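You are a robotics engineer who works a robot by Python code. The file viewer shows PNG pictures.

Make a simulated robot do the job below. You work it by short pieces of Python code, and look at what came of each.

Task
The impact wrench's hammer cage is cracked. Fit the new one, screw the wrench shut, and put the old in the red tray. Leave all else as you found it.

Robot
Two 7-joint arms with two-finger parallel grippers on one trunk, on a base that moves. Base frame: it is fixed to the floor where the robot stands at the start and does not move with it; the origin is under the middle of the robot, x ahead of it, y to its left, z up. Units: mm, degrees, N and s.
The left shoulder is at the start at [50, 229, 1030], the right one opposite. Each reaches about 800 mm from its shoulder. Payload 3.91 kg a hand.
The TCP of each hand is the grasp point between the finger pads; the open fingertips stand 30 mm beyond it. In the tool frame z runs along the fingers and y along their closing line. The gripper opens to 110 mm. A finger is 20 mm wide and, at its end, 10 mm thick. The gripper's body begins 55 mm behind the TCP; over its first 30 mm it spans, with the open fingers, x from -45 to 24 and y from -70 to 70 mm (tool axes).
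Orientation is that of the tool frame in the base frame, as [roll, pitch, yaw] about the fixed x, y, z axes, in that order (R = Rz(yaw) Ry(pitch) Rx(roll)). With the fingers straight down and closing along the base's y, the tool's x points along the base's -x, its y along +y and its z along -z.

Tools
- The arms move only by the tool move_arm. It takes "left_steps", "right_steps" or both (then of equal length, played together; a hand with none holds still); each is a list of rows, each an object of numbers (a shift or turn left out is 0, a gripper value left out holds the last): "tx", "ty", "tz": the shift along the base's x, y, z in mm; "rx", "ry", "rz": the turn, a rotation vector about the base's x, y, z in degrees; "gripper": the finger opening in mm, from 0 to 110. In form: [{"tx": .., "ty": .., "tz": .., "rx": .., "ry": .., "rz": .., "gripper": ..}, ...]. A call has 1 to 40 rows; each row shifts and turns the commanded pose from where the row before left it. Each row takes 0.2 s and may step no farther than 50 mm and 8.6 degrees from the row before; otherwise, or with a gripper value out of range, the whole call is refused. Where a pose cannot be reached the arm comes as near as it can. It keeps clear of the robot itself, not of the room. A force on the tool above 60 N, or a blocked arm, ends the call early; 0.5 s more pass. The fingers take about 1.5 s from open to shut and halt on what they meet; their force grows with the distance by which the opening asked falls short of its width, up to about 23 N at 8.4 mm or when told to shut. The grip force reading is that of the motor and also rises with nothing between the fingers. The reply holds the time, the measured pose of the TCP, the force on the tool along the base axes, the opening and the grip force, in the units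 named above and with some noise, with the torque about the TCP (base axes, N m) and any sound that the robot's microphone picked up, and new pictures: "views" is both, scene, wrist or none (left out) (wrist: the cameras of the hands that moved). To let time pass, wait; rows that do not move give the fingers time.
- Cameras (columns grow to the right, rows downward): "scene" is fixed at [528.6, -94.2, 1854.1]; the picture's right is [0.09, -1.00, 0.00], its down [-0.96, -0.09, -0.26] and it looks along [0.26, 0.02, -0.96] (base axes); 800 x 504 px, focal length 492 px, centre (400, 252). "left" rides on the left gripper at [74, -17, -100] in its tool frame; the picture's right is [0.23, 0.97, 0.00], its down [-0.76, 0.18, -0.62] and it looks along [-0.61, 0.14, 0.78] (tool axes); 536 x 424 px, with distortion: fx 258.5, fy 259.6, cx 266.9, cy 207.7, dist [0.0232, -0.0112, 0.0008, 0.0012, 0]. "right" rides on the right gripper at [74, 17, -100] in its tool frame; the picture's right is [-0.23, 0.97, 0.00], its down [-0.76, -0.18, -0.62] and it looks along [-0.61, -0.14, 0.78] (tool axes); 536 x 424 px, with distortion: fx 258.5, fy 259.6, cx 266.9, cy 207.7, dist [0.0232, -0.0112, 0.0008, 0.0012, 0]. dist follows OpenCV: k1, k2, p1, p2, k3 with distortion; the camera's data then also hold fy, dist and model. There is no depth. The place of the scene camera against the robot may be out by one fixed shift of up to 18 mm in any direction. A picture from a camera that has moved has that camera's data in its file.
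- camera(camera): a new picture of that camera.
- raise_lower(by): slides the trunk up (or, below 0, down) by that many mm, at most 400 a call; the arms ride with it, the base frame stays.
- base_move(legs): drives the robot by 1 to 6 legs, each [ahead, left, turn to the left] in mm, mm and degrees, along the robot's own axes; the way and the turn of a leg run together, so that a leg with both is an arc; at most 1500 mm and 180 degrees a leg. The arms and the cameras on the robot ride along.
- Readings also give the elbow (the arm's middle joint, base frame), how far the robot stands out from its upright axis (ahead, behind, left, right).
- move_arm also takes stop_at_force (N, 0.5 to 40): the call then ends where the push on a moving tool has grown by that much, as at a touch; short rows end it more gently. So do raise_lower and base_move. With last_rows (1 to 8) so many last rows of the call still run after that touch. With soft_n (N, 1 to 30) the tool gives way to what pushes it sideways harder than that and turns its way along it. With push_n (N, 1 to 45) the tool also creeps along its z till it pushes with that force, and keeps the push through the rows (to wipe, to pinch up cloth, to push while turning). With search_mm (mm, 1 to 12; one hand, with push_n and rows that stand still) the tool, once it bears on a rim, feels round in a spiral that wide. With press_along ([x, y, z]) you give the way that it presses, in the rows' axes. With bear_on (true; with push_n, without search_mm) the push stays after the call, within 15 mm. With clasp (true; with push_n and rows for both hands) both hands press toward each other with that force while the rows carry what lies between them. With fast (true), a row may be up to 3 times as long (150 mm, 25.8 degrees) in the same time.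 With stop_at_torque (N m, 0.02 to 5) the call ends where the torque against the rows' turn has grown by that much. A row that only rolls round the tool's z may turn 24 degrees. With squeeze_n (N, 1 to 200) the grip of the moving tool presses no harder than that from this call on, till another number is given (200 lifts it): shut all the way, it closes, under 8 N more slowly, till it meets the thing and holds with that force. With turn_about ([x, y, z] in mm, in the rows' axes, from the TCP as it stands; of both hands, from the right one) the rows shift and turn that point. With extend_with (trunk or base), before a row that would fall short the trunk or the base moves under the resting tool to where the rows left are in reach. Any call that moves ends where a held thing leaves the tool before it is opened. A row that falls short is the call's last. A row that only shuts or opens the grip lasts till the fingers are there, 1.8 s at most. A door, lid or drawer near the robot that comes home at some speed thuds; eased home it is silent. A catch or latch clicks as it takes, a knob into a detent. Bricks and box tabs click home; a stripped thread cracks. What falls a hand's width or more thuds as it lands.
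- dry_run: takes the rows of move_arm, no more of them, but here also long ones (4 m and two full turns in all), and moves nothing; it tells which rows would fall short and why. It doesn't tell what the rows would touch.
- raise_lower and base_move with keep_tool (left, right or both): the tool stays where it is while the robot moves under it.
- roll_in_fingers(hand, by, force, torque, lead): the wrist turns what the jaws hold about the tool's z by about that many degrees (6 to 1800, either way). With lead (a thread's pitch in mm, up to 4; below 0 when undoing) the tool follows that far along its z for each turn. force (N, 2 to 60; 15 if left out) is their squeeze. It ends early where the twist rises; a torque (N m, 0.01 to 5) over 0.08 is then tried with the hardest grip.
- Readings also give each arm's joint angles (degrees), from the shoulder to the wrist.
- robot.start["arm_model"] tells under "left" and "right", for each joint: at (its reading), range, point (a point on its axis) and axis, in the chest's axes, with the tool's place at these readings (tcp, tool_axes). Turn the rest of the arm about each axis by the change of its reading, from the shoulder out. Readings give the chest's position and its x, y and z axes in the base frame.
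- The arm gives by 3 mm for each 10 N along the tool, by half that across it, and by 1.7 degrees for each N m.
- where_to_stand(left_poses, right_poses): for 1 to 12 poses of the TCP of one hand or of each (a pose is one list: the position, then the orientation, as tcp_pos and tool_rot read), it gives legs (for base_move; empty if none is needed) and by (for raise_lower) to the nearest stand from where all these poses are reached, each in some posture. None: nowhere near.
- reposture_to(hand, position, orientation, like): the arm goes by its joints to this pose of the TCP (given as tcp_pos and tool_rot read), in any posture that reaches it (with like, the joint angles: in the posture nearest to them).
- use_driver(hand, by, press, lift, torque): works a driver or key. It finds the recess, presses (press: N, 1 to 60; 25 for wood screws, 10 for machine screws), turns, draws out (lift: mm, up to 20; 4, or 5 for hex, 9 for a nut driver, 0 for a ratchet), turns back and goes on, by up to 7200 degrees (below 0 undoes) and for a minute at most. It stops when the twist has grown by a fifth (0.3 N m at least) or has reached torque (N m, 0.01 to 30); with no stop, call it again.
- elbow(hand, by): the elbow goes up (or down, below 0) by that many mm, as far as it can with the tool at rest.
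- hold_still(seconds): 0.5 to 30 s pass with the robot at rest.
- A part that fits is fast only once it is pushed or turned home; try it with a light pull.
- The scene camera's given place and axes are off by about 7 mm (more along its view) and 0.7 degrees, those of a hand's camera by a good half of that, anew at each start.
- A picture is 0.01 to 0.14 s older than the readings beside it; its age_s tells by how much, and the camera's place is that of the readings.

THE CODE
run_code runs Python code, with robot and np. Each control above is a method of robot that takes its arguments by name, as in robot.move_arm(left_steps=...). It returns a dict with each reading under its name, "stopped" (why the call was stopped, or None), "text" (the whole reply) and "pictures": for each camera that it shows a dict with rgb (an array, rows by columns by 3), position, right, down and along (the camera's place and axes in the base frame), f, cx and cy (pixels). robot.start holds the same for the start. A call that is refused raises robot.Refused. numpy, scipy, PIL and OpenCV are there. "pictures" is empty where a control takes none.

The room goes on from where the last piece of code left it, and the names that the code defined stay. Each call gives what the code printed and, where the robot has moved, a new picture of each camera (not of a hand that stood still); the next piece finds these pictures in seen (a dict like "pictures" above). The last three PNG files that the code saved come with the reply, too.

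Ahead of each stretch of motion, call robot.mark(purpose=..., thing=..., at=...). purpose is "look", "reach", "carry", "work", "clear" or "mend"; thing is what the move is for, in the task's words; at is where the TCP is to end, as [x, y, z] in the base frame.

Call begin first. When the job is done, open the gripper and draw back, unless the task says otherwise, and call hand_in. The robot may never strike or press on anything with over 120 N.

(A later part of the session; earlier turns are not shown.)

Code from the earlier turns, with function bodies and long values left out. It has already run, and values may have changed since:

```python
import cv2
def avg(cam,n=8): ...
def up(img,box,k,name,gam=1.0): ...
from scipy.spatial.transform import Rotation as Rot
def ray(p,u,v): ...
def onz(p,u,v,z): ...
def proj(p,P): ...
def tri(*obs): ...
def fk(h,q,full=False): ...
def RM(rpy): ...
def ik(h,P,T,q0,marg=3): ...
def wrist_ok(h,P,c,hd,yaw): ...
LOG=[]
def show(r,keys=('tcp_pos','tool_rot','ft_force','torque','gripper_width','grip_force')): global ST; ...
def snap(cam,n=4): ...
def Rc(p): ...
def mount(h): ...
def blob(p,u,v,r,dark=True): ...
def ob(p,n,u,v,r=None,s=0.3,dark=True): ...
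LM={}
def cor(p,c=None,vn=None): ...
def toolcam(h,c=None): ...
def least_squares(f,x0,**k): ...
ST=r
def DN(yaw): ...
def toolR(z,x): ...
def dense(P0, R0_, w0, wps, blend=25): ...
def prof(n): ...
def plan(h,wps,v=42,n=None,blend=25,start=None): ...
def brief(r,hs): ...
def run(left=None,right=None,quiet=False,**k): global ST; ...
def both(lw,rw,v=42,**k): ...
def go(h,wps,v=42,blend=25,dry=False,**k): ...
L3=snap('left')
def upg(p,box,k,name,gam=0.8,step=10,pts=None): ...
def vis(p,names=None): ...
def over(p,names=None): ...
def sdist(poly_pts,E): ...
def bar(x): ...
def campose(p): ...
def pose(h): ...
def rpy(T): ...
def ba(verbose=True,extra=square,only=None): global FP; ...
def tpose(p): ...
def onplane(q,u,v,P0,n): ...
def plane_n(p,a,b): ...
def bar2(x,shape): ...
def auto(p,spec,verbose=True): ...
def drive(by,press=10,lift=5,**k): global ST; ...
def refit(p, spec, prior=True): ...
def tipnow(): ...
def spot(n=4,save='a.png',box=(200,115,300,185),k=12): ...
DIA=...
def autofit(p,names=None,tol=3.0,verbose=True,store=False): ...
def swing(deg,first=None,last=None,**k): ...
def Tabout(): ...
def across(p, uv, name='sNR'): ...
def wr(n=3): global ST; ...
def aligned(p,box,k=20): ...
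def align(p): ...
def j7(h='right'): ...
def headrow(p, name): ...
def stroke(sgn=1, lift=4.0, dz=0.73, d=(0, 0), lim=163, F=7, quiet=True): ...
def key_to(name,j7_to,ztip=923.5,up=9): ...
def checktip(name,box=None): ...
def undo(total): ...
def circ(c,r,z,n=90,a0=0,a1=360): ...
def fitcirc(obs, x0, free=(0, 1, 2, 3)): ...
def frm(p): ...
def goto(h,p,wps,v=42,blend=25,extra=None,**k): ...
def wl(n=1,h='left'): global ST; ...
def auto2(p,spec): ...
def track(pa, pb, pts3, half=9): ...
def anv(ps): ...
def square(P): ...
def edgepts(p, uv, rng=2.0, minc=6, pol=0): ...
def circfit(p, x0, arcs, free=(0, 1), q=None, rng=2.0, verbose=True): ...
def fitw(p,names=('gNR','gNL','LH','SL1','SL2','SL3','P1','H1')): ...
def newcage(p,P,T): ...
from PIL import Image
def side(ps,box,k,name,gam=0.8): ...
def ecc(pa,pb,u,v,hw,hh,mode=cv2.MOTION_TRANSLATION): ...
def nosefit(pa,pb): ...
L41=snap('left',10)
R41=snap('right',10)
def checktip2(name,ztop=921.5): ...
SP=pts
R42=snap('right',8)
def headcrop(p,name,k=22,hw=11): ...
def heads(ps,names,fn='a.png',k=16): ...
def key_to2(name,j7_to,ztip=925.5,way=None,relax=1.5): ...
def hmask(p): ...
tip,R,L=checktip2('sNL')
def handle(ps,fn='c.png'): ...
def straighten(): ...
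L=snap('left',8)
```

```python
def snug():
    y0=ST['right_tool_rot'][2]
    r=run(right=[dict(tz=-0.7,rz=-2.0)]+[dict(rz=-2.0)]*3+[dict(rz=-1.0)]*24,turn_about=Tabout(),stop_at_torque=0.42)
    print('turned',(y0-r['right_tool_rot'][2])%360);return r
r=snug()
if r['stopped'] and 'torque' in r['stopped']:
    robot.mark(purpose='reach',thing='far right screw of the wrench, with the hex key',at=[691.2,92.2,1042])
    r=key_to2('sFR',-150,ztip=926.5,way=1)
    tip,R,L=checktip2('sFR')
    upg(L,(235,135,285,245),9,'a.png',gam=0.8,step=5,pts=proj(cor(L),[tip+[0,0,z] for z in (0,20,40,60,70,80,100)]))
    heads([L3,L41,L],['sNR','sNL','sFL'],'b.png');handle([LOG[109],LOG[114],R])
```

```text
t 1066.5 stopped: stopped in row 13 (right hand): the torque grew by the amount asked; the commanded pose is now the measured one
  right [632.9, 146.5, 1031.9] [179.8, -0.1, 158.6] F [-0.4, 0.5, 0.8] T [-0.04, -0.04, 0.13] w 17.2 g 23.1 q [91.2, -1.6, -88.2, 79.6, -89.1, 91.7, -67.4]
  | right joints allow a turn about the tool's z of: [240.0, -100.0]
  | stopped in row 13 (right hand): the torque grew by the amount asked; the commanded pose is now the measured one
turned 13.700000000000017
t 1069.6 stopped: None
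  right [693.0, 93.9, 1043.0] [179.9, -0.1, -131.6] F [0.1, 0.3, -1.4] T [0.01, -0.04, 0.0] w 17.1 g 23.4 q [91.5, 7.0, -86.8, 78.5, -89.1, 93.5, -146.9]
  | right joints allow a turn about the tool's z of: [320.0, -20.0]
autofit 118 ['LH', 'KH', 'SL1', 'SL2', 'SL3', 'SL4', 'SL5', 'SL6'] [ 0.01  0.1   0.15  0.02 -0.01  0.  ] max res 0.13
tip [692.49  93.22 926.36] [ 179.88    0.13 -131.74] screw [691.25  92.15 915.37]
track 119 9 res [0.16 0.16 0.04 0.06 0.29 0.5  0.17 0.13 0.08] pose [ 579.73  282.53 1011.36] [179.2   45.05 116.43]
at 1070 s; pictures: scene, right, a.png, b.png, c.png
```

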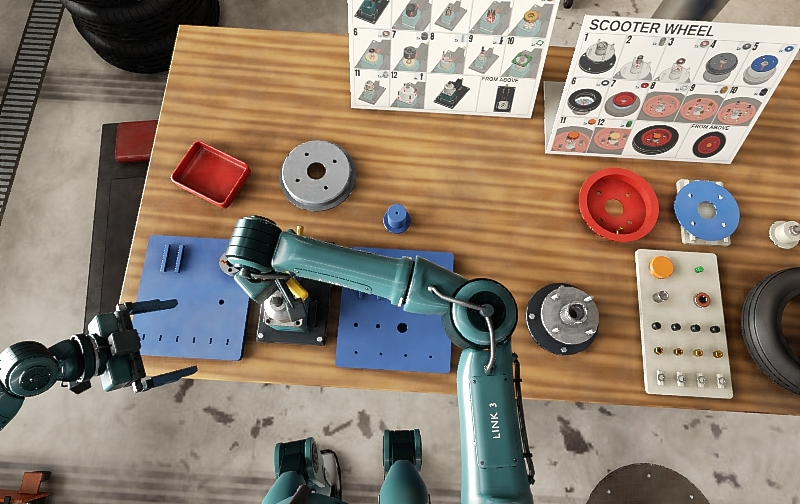

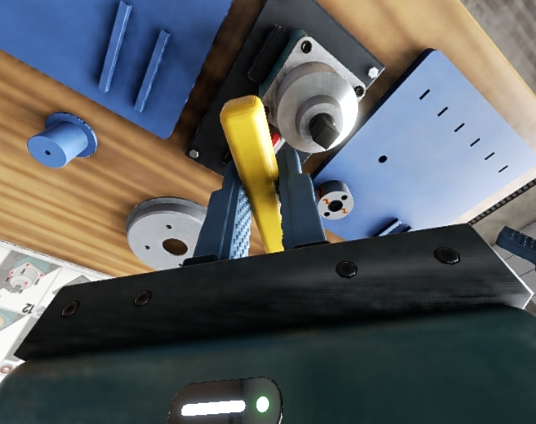

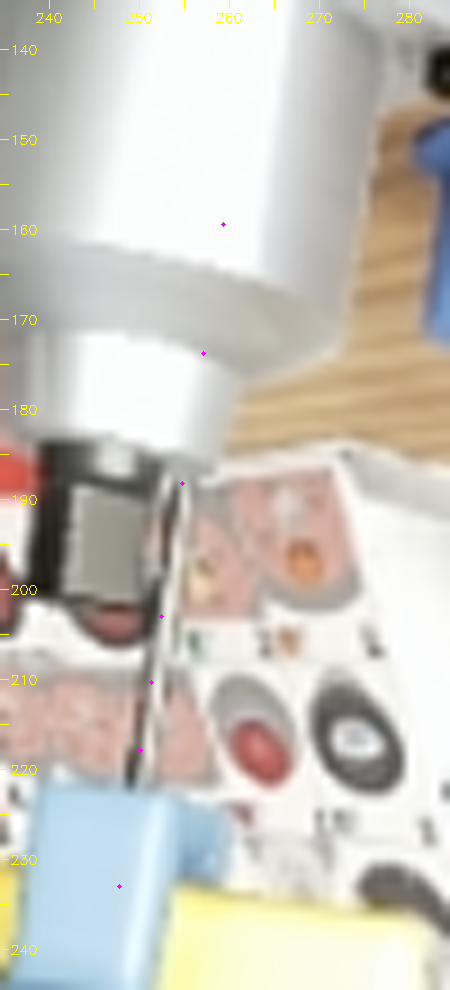

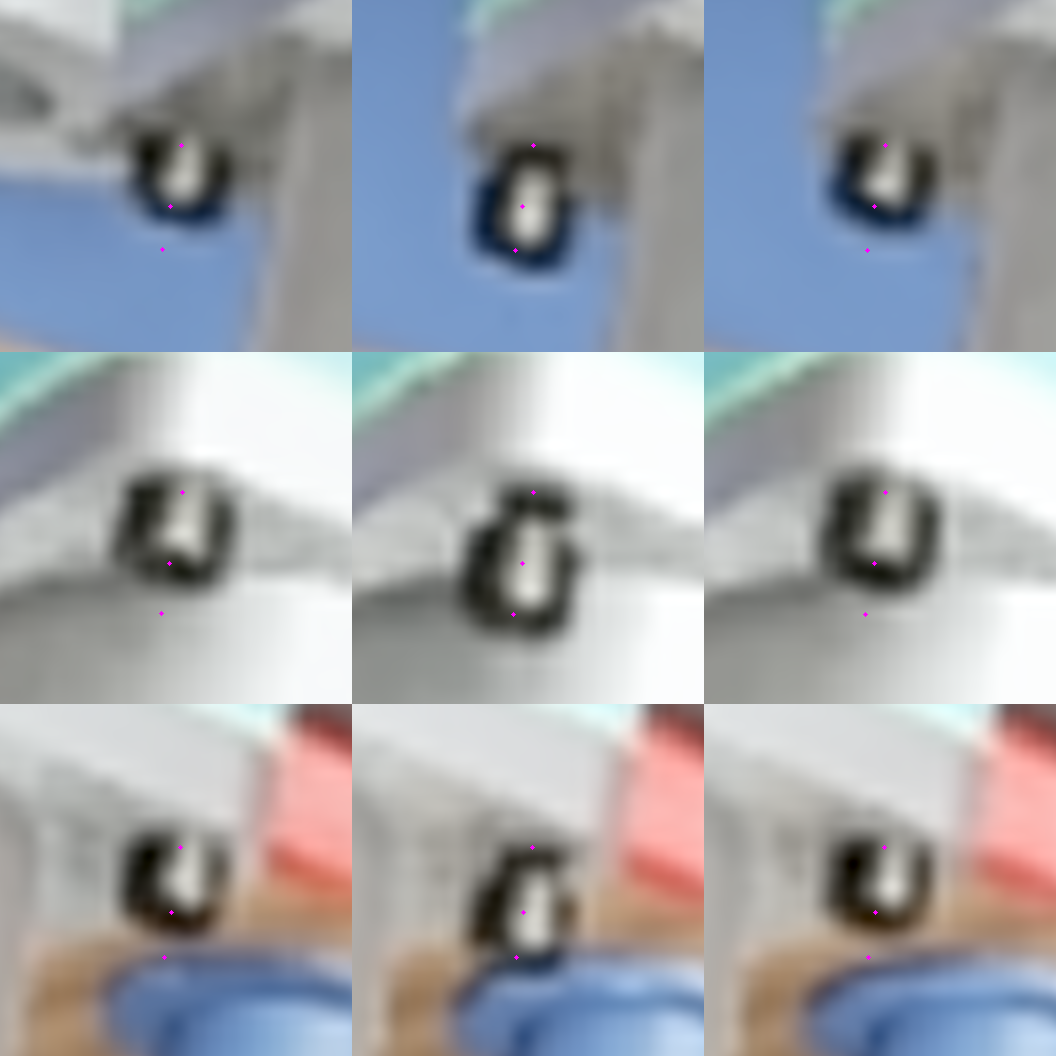

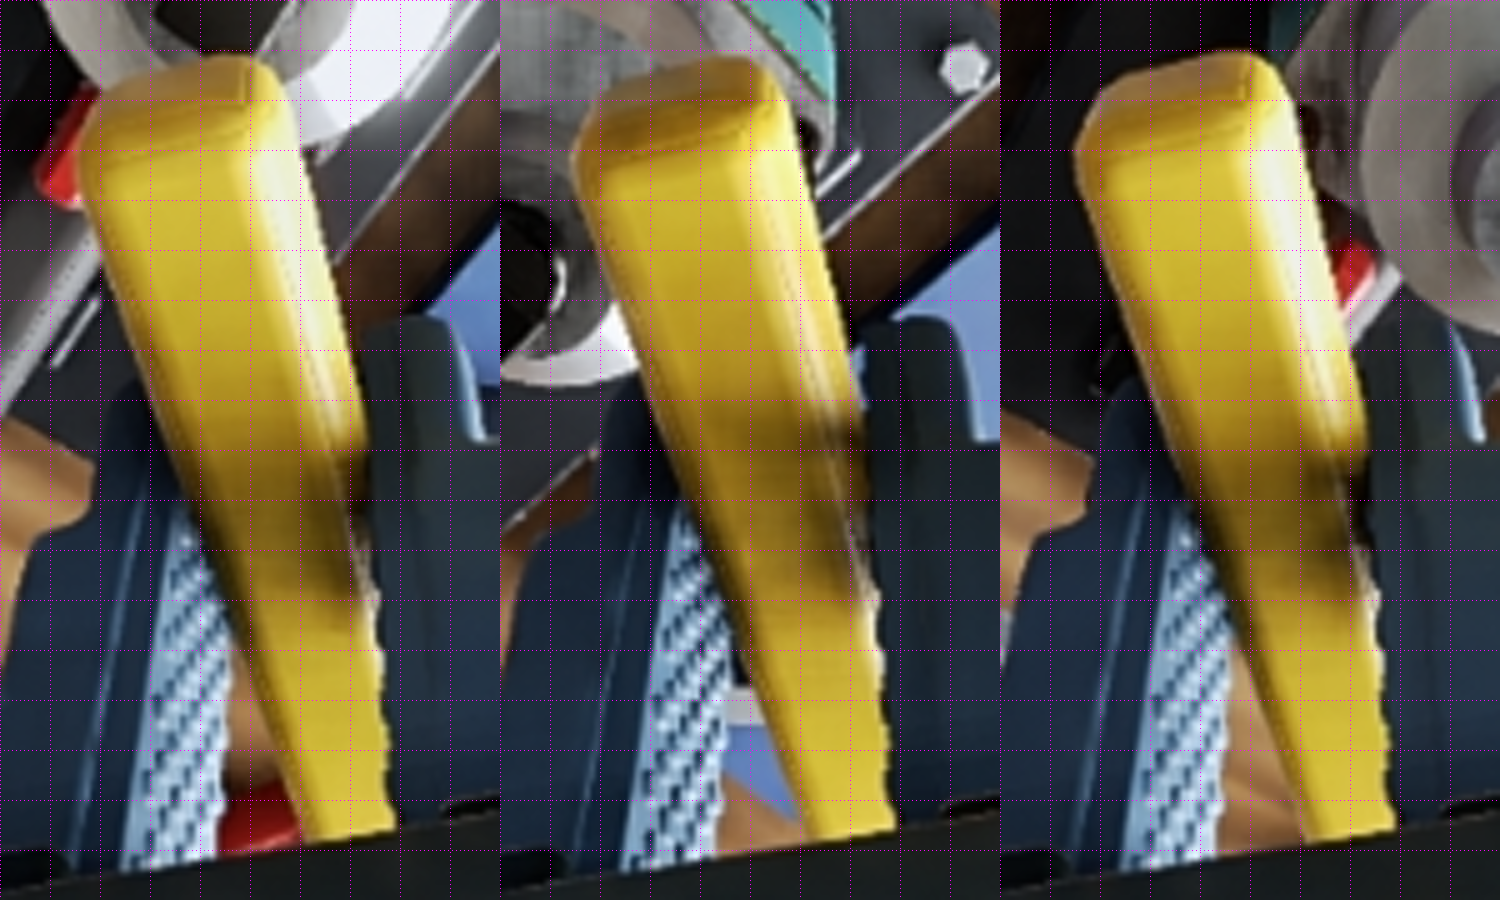

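```python
TIP=np.array([1.2,-0.4,116.1])
r=run(right=[dict(tx=-0.9,ty=-0.7)])
robot.mark(purpose='work',thing='far right screw of the wrench',at=[691.2,92.2,1031.8])
r=drive(2000)
```

```text
t 1070.0 stopped: None
  right [692.6, 92.7, 1042.8] [179.9, 0.1, -131.8] F [-0.3, -0.4, -0.4] T [-0.01, 0.03, 0.01] w 17.1 g 23.5 q [91.5, 7.3, -86.8, 78.9, -89.1, 93.5, -146.6]
  | right joints allow a turn about the tool's z of: [320.0, -20.0]
t 1122.0 stopped: the bit has found no recess
  right [691.1, 92.9, 1038.0] [179.5, -0.3, -133.2] F [-0.9, 0.9, 5.7] T [0.15, 0.02, 0.0] w 17.1 g 22.8 q [90.6, 7.2, -86.6, 78.7, -89.5, 93.5, -145.5]
  | left_mean force: [0.03, 0.14, 0.02]
  | right_mean force: [-0.26, 0.57, 4.35]
  | turned: 0.0
  | stopped: the bit has found no recess
at 1122 s; pictures: scene, right
```

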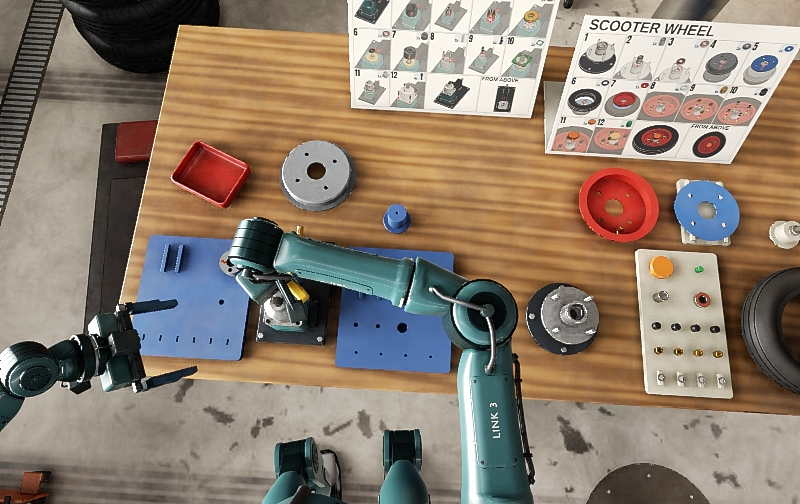

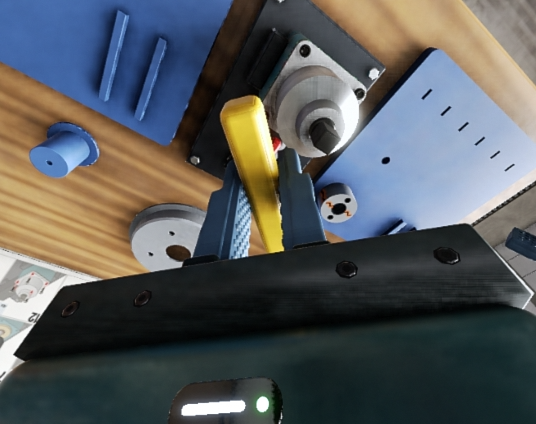

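```python
R=snap('right',16);autofit(R,[n for n in DIA if n[0]!='s']);P,T=tpose(R);tip=P+T@TIP;print(tip,rpy(T))
L=snap('left',16);track(L41,L,SP)
upg(L,(235,135,285,245),9,'a.png',gam=0.8,step=5,pts=proj(cor(L),[tip-T[:,2]*z for z in (0,20,40,60,70,80,100)]))
upg(R,(245,90,295,140),18,'b.png',gam=0.5,step=2,pts=proj(cor(R),[tip,np.r_[LM['sFR'][:2],921.8]]))
S=snap('scene',16)
upg(S,(255,265,325,345),12,'c.png',gam=0.7,step=5)
print([(i,LOG[i]['rot'][2],LOG[i]['tcp']) for i in range(96,len(LOG)) if LOG[i]['cam']=='right'])
```

```text
autofit 120 ['LH', 'KH', 'SL1', 'SL2', 'SL3', 'SL4', 'SL5', 'SL6'] [-0.03 -0.22 -0.49 -0.06  0.04 -0.07] max res 0.14
[690.2  91.5 921.4] [ 179.6   -0.4 -133.2]
track 121 9 res [0.06 0.22 0.04 0.04 0.26 0.58 0.2  0.13 0.08] pose [ 579.38  282.66 1011.29] [179.21  45.09 116.43]
[(99, np.float64(-118.0), array([ 636. ,   60.1, 1050.3])), (100, np.float64(-118.1), array([ 634.6,   90.2, 1040.6])), (103, np.float64(-44.0), array([ 636.3,   90.1, 1040.4])), (106, np.float64(-129.9), array([ 688.3,  148.4, 1039.5])), (109, np.float64(-130.1), array([ 690.6,  150.4, 1041. ])), (114, np.float64(-118.9), array([ 634.9,  149.2, 1041.5])), (118, np.float64(-131.6), array([ 693. ,   93.9, 1043. ])), (120, np.float64(-133.2), array([ 691.1,   92.9, 1038. ]))]
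at 1122 s; pictures: a.png, b.png, c.png
```

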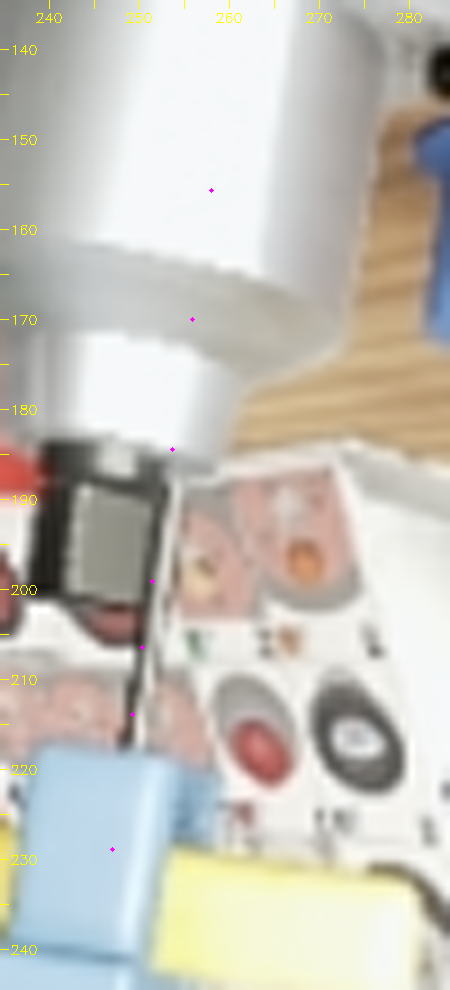

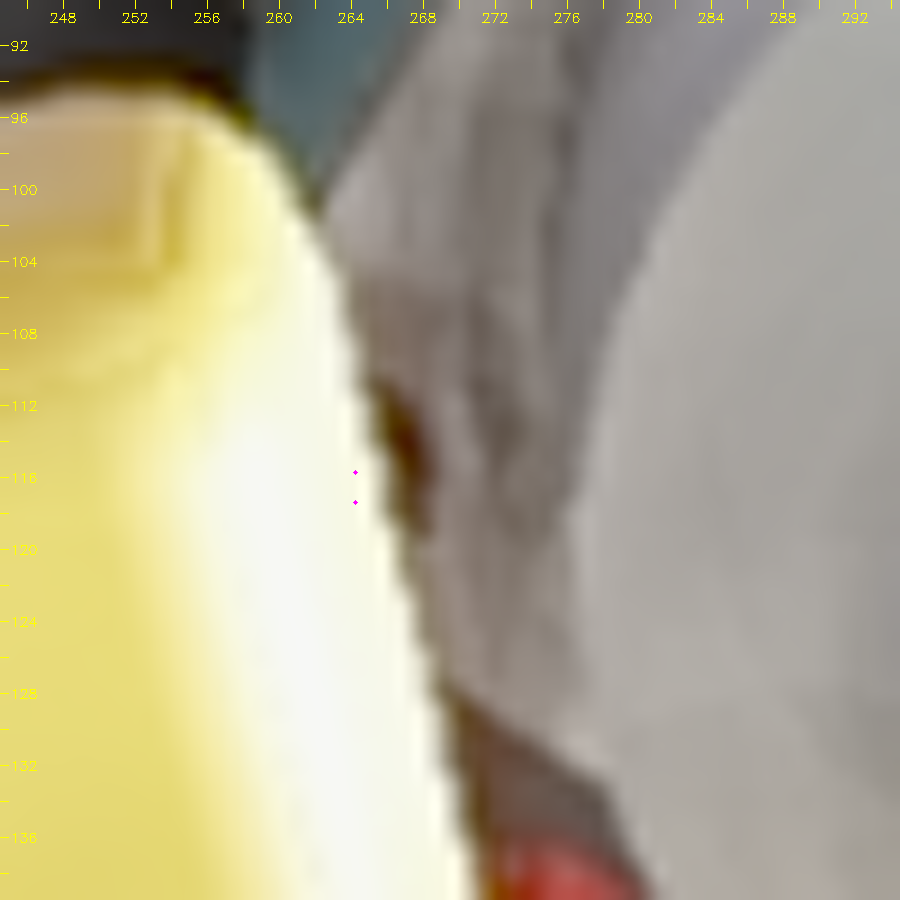

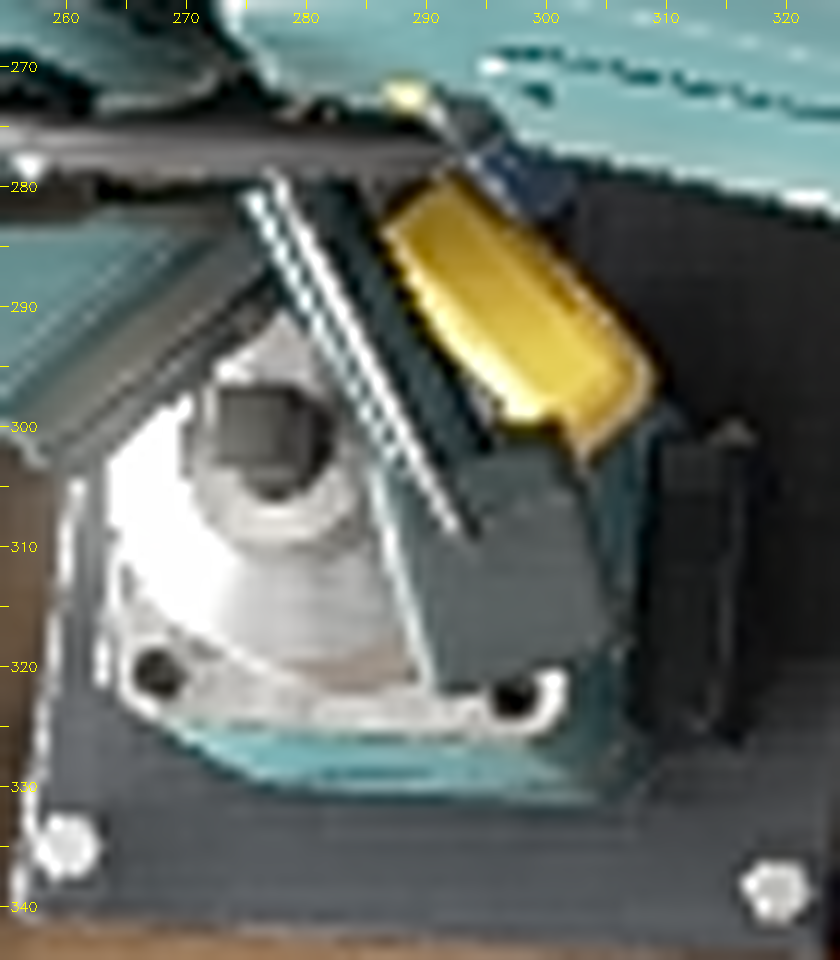

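```python
def shaftoff(Lp,Rp,TIPx,zs=(4,8,12,16,20)):
    P,T=tpose(Rp);tip=P+T@TIPx;q=cor(Lp);ims=[]
    u,v=proj(q,tip-T[:,2]*10);k=20;hw=12
    Y,X=np.mgrid[-hw*k:hw*k,-hw*k//2:hw*k//2].astype(np.float32)/k
    a=cv2.remap(Lp['rgb'].astype(np.float32),(X+u).astype(np.float32),(Y+v).astype(np.float32),cv2.INTER_CUBIC);a=np.clip(a,0,255).astype(np.uint8).copy()
    for z in (0,)+zs:
        uu,vv=proj(q,tip-T[:,2]*z);cv2.circle(a,(int((uu-u+hw/2)*k),int((vv-v+hw)*k)),2,(255,0,255),-1)
    J=np.array([proj(q,tip+T[:,i])-proj(q,tip) for i in range(3)]);print(Lp['id'],Rp['id'],'du/dx,dy',J[:2,0].round(2))
    return a
track(L41,LOG[102],SP)
Image.fromarray(np.hstack([shaftoff(LOG[98],LOG[99],np.array([0.3,-0.4,114.8])),shaftoff(LOG[101],LOG[100],np.array([0.3,-0.4,114.8])),shaftoff(LOG[102],LOG[103],np.array([0.3,-0.4,114.8])),shaftoff(LOG[115],LOG[114],np.array([0.8,-0.4,116]))])).save('a.png')
# head place from the picture that shows it
upg(R42,(192,66,216,90),36,'b.png',gam=0.5,step=2,pts=proj(cor(R42),[np.r_[LM['sFR'][:2],921.4]+4.25*np.array([np.cos(a),np.sin(a),0]) for a in np.arange(0,6.28,.4)]+[np.r_[LM['sFR'][:2],921.4]]))
```

```text
track 102 9 res [0.05 0.06 0.04 0.02 0.12 0.35 0.12 0.06 0.01] pose [ 579.79  282.57 1011.59] [179.24  45.06 116.44]
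98 99 du/dx,dy [-0.6 -0.5]
101 100 du/dx,dy [-0.7 -0.5]
102 103 du/dx,dy [ 0.3 -0.8]
115 114 du/dx,dy [-0.8 -0.5]
at 1122 s; pictures: a.png, b.png
```

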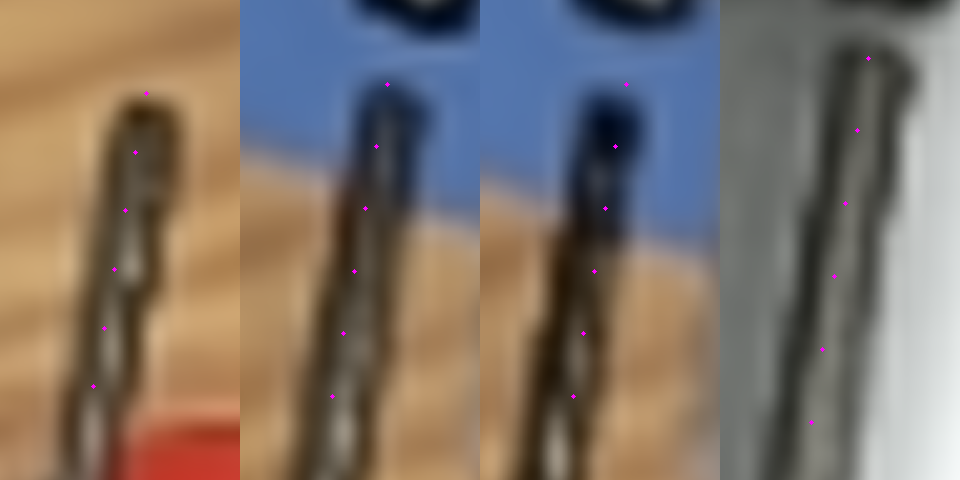

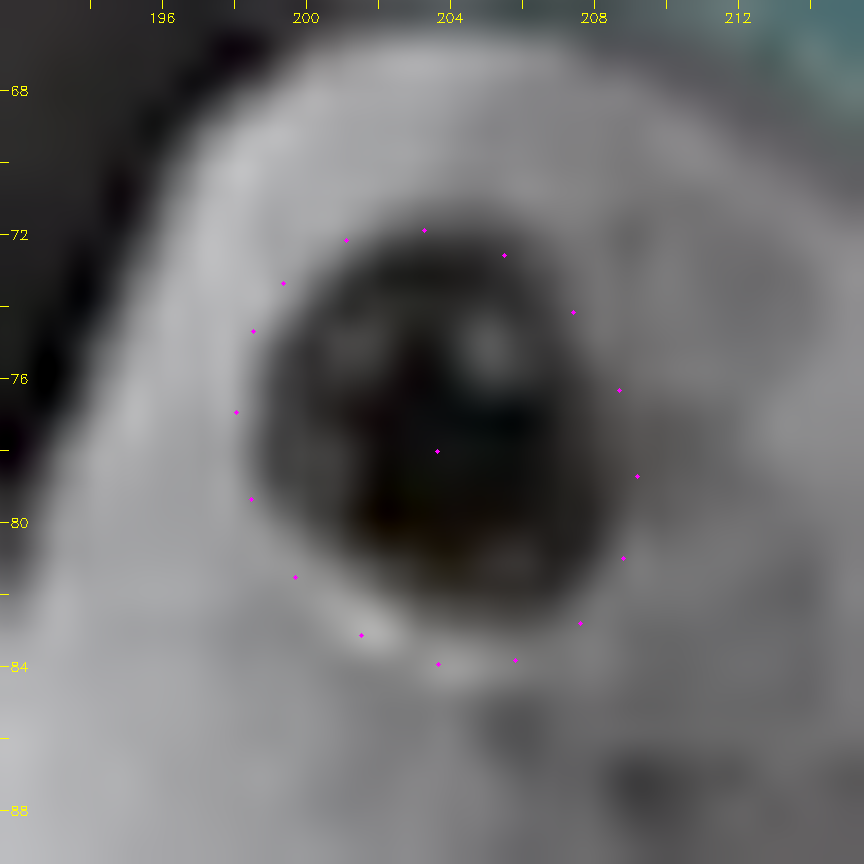

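```python
TIP=np.array([0.5,0.05,116.1])
robot.mark(purpose='mend',thing='far right screw of the wrench',at=[691.4,92.4,1035.2])
T=tpose(R)[1];lean=np.degrees(np.cross(T[:,2],[0,0,-1]))
r=run(right=[dict(tx=0.9,ty=-0.1,rx=float(lean[0]),ry=float(lean[1]))]+[dict(rz=-8.0)]*10,turn_about=(T@TIP).tolist(),push_n=7)
R=snap('right',8);autofit(R,[n for n in DIA if n[0]!='s']);P,T=tpose(R);tip=P+T@TIP;print(tip,rpy(T))
```

```text
t 1124.7 stopped: None
  right [690.0, 92.1, 1035.4] [179.8, -0.1, 146.9] F [-1.0, 0.3, 5.8] T [0.08, 0.07, 0.0] w 17.1 g 23.2 q [90.5, 7.5, -86.8, 79.5, -90.0, 93.1, -65.0]
  | right joints allow a turn about the tool's z of: [230.0, -100.0]
autofit 123 ['H1', 'H2', 'H3', 'H4', 'P1', 'BIG'] [ 0.5  -0.09  0.24 -0.07 -0.13  0.06] max res 0.52
[690.5  92.6 919.4] [179.7  -0.  146.8]
at 1125 s; pictures: scene, right
```

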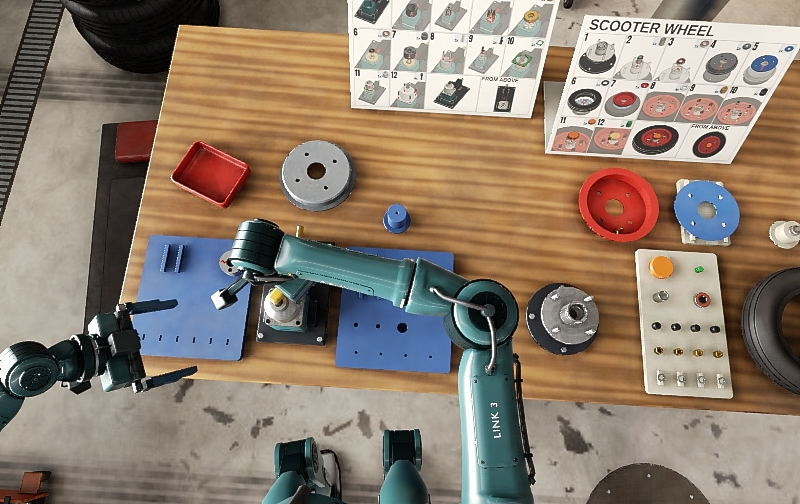

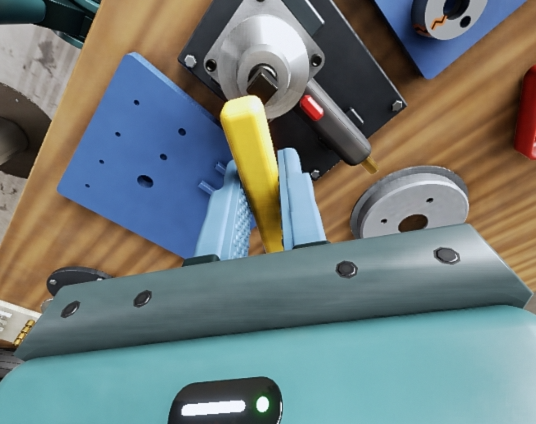

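```python
robot.mark(purpose='work',thing='far right screw of the wrench',at=[691.2,92.2,1031.8])
def cw(deg,step=20):
    n=int(np.ceil(deg/step));return [dict(rz=-deg/n,tz=-0.8*deg/n/360) for i in range(n)]
r=run(right=cw(155-j7()),turn_about=Tabout(),stop_at_torque=0.25)
def tipfit():
    R=snap('right',6);autofit(R,[n for n in DIA if n[0]!='s'],verbose=False);P,T=tpose(R);tip=P+T@TIP
    with np.printoptions(precision=2): print('tip',tip,rpy(T))
    return tip
tipfit()
```

```text
t 1127.4 stopped: None
  right [691.2, 92.9, 1034.0] [-179.7, -0.3, -73.1] F [-0.2, -0.4, 6.7] T [-0.04, 0.06, 0.0] w 17.1 g 22.9 q [90.4, 7.2, -86.8, 79.4, -90.6, 93.4, 155.2]
  | right joints allow a turn about the tool's z of: [10.0, -320.0]
tip [691.21  92.34 918.41] [-179.8    -0.32  -73.16]
at 1127 s; pictures: scene, right
```

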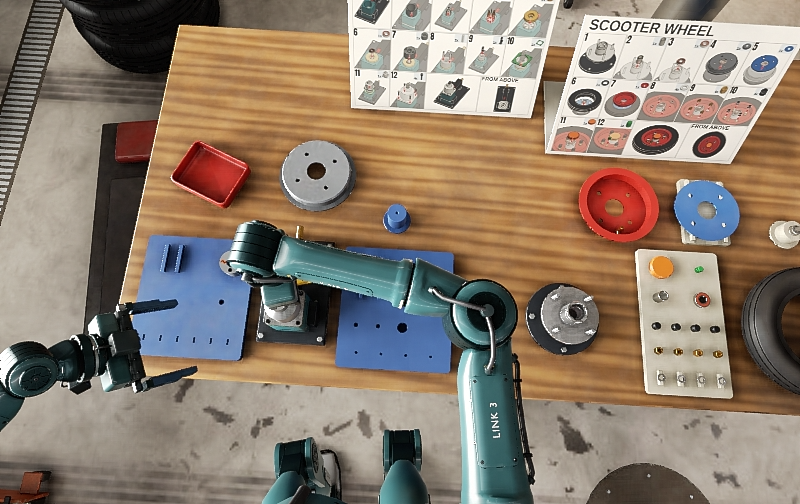

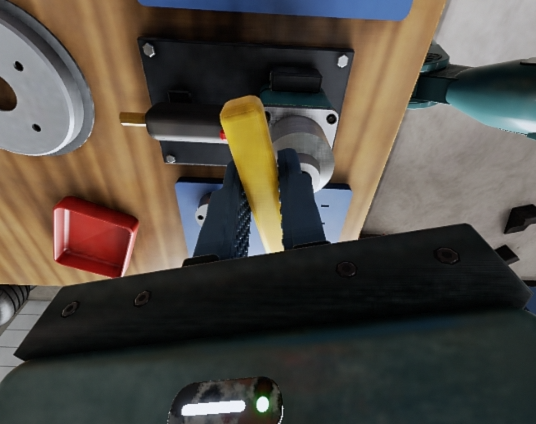

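```python
def back(lift=5.8,deg=303):
    return run(right=[dict(tz=lift*.6),dict(tz=lift*.4)]+swing(deg)+[dict(tz=-lift*.6),dict(tz=-lift*.4+0.15)],turn_about=Tabout(),quiet=True)
for i in range(3):
    b=back();print(' back',b['stopped'],b['right_ft_force'],b['right_tcp_pos'],j7())
    if b['stopped']: break
    r=run(right=cw(303,22 if i<2 else 12),turn_about=Tabout(),stop_at_torque=0.25)
    t=tipfit()
    if r['stopped'] or r['right_ft_force'][2]>12: break
```

```text
back None [-0.7, -0.2, 6.5] [691.0, 93.0, 1035.0] -148.1
t 1134.5 stopped: None
  right [688.8, 93.8, 1032.5] [-179.9, 0.1, -73.0] F [-0.4, 0.9, 4.8] T [0.08, 0.13, 0.01] w 17.1 g 23.0 q [89.8, 7.3, -86.1, 79.5, -91.1, 93.7, 155.2]
  | right joints allow a turn about the tool's z of: [20.0, -320.0]
tip [691.53  92.94 917.45] [-179.87    0.1   -73.08]
 back None [-0.2, 1.1, 4.4] [690.8, 92.9, 1034.1] -148.3
t 1141.3 stopped: None
  right [690.5, 94.4, 1034.1] [179.8, -0.3, -73.3] F [-0.4, 0.4, 2.8] T [-0.05, 0.1, 0.01] w 17.1 g 23.0 q [89.5, 6.8, -85.1, 78.7, -91.3, 94.9, 155.1]
  | right joints allow a turn about the tool's z of: [20.0, -320.0]
tip [691.17  93.01 916.65] [179.74  -0.26 -73.33]
 back None [-0.5, 1.1, 0.9] [691.0, 93.7, 1033.6] -148.4
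t 1150.4 stopped: None
  right [691.0, 92.2, 1032.8] [-179.9, -0.3, -73.0] F [-2.7, -0.5, 2.9] T [0.01, 0.09, -0.01] w 17.1 g 22.9 q [87.8, 6.7, -83.5, 79.0, -93.6, 96.0, 154.8]
  | right joints allow a turn about the tool's z of: [20.0, -320.0]
tip [692.35  92.65 916.04] [-179.88   -0.42  -73.08]
at 1150 s; pictures: scene
```

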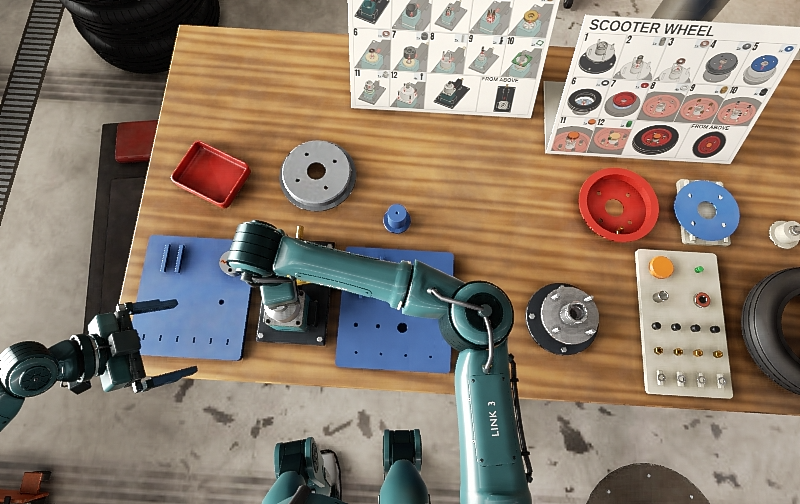

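```python
b=run(right=[dict(tz=3.3,tx=-0.8,ty=-0.3),dict(tz=2.0)]+swing(303)+[dict(tz=-3.6),dict(tz=-2.2)],turn_about=Tabout())
if not b['stopped']:
    r=run(right=cw(240,6),turn_about=Tabout(),stop_at_torque=0.16)
    tipfit()
```

```text
t 1154.1 stopped: None
  right [692.0, 92.5, 1032.3] [-179.9, -0.4, -129.8] F [-0.5, 0.5, 1.4] T [-0.02, 0.06, -0.05] w 17.1 g 23.1 q [89.8, 7.0, -86.2, 78.9, -90.9, 94.0, -148.5]
  | right joints allow a turn about the tool's z of: [320.0, -20.0]
t 1158.6 stopped: stopped in row 19 (right hand): the torque grew by the amount asked; the commanded pose is now the measured one
  right [691.9, 91.8, 1032.7] [-179.7, -0.5, 119.7] F [-0.3, 0.2, 1.0] T [0.04, 0.01, 0.01] w 17.1 g 23.4 q [89.3, 7.6, -85.6, 79.3, -91.0, 93.9, -38.1]
  | right joints allow a turn about the tool's z of: [210.0, -130.0]
  | stopped in row 19 (right hand): the torque grew by the amount asked; the commanded pose is now the measured one
tip [691.07  92.21 916.35] [-179.71   -0.49  119.54]
at 1159 s; pictures: scene, right
```

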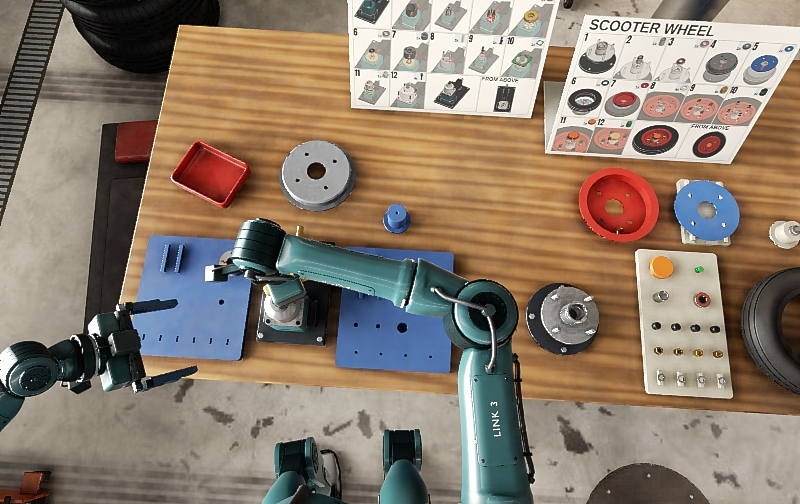

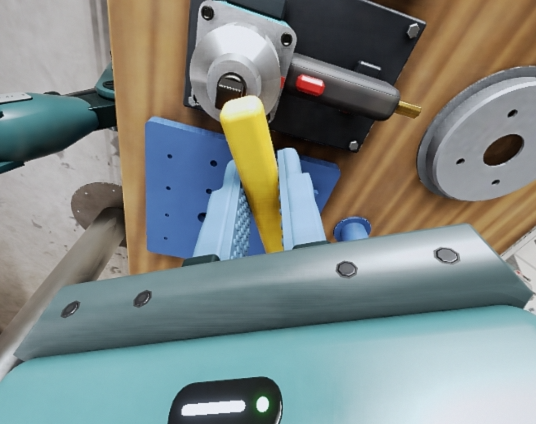

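```python
y0=ST['right_tool_rot'][2]
r=run(right=[dict(tz=-0.9,rz=-1.5)]+[dict(rz=-1.2)]*34,turn_about=Tabout(),stop_at_torque=0.42)
print('turned',(y0-r['right_tool_rot'][2])%360);tipfit()
```

```text
t 1166.0 stopped: stopped in row 33 (right hand): the torque grew by the amount asked; the commanded pose is now the measured one
  right [690.9, 91.0, 1033.2] [-179.7, -0.3, 82.7] F [-0.1, 0.8, 1.2] T [0.01, 0.01, 0.17] w 17.2 g 22.5 q [89.2, 7.6, -85.5, 79.5, -91.2, 93.9, -1.0]
  | right joints allow a turn about the tool's z of: [170.0, -170.0]
  | stopped in row 33 (right hand): the torque grew by the amount asked; the commanded pose is now the measured one
turned 37.0
tip [690.7   93.5  916.88] [-179.65   -0.33   82.62]
at 1166 s; pictures: scene, right
```

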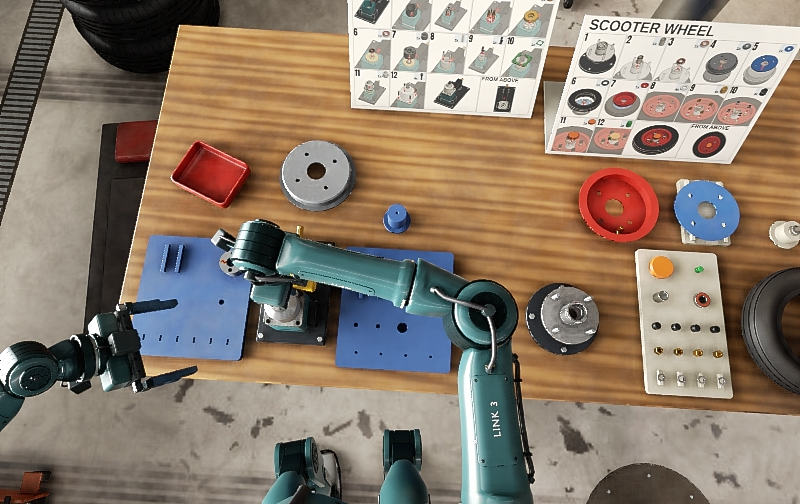

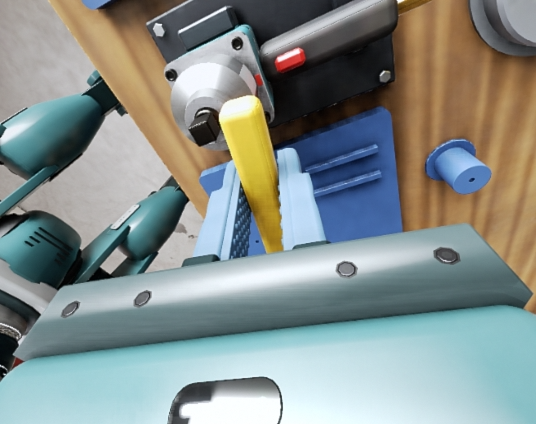

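```python
P,T=pose('right');print(P,rpy(T),LM['KH'])
wps=[(P+[0,0,16],DN(85.5),0),(P+[22,-30,24],DN(88),0),(np.array([800,-25,1035.]),DN(91.5),0),(np.array([863,-63,1001.]),DN(91.5),0)]
rows=[dict(rz=1.5,tz=1.0),dict(tz=4.0)]
rows+=plan('right',wps,36,blend=18,start=(P+[0,0,5],Rot.from_euler('z',1.5,degrees=True).as_matrix()@T))
ext=[dict(tx=24,ty=-12,tz=-10),dict(tz=-50)]
print(len(rows),robot.dry_run(right_steps=rows+ext)['text'])
robot.mark(purpose='carry',thing='hex key back to its stand',at=[863,-63,1001])
r=run(right=rows)
R43=snap('right',12);L43=snap('left',24)
autofit(R43,[n for n in DIA if n[0]!='s']);P,T=tpose(R43);tip=P+T@TIP;print(tip,rpy(T))
track(L41,L43,SP);q=cor(L43)
u,v=proj(q,LM['KH']).astype(int)
upg(L43,(u-35,v-30,u+25,v+65),10,'a.png',gam=0.9,step=5,pts=proj(q,[LM['KH']]+[tip-T[:,2]*z for z in (0,20,40,60,80)]))
u,v=proj(cor(R43),LM['KH']).astype(int)
upg(R43,(u-30,v-30,u+30,v+30),15,'b.png',gam=0.8,step=5,pts=proj(cor(R43),[LM['KH'],tip]))
handle([LOG[114],LOG[120],R43])
```

```text
[ 691.4   91.7 1033.1] [-179.7   -0.3   82.7] [886.7 -75.3 869.7]
11 every row is in reach
t 1168.5 stopped: None
  right [863.4, -63.0, 1000.6] [-179.9, 0.2, 91.4] F [-0.9, -0.3, -0.2] T [-0.01, 0.02, -0.02] w 17.1 g 22.6 q [87.2, 16.7, -86.7, 50.0, -93.8, 90.4, -48.2]
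  | right joints allow a turn about the tool's z of: [220.0, -120.0]
autofit 130 ['H2', 'H3', 'H4', 'P1', 'KH'] [ 0.53  0.34  0.91  0.04  0.05 -0.01] max res 0.28
[862.9 -62.5 884.4] [-180.     0.2   91.3]
track 131 9 res [0.09 0.13 0.07 0.1  0.22 0.3  0.25 0.09 0.05] pose [ 579.63  282.57 1011.17] [179.17  45.1  116.43]
at 1169 s; pictures: scene, right, a.png, b.png, c.png
```

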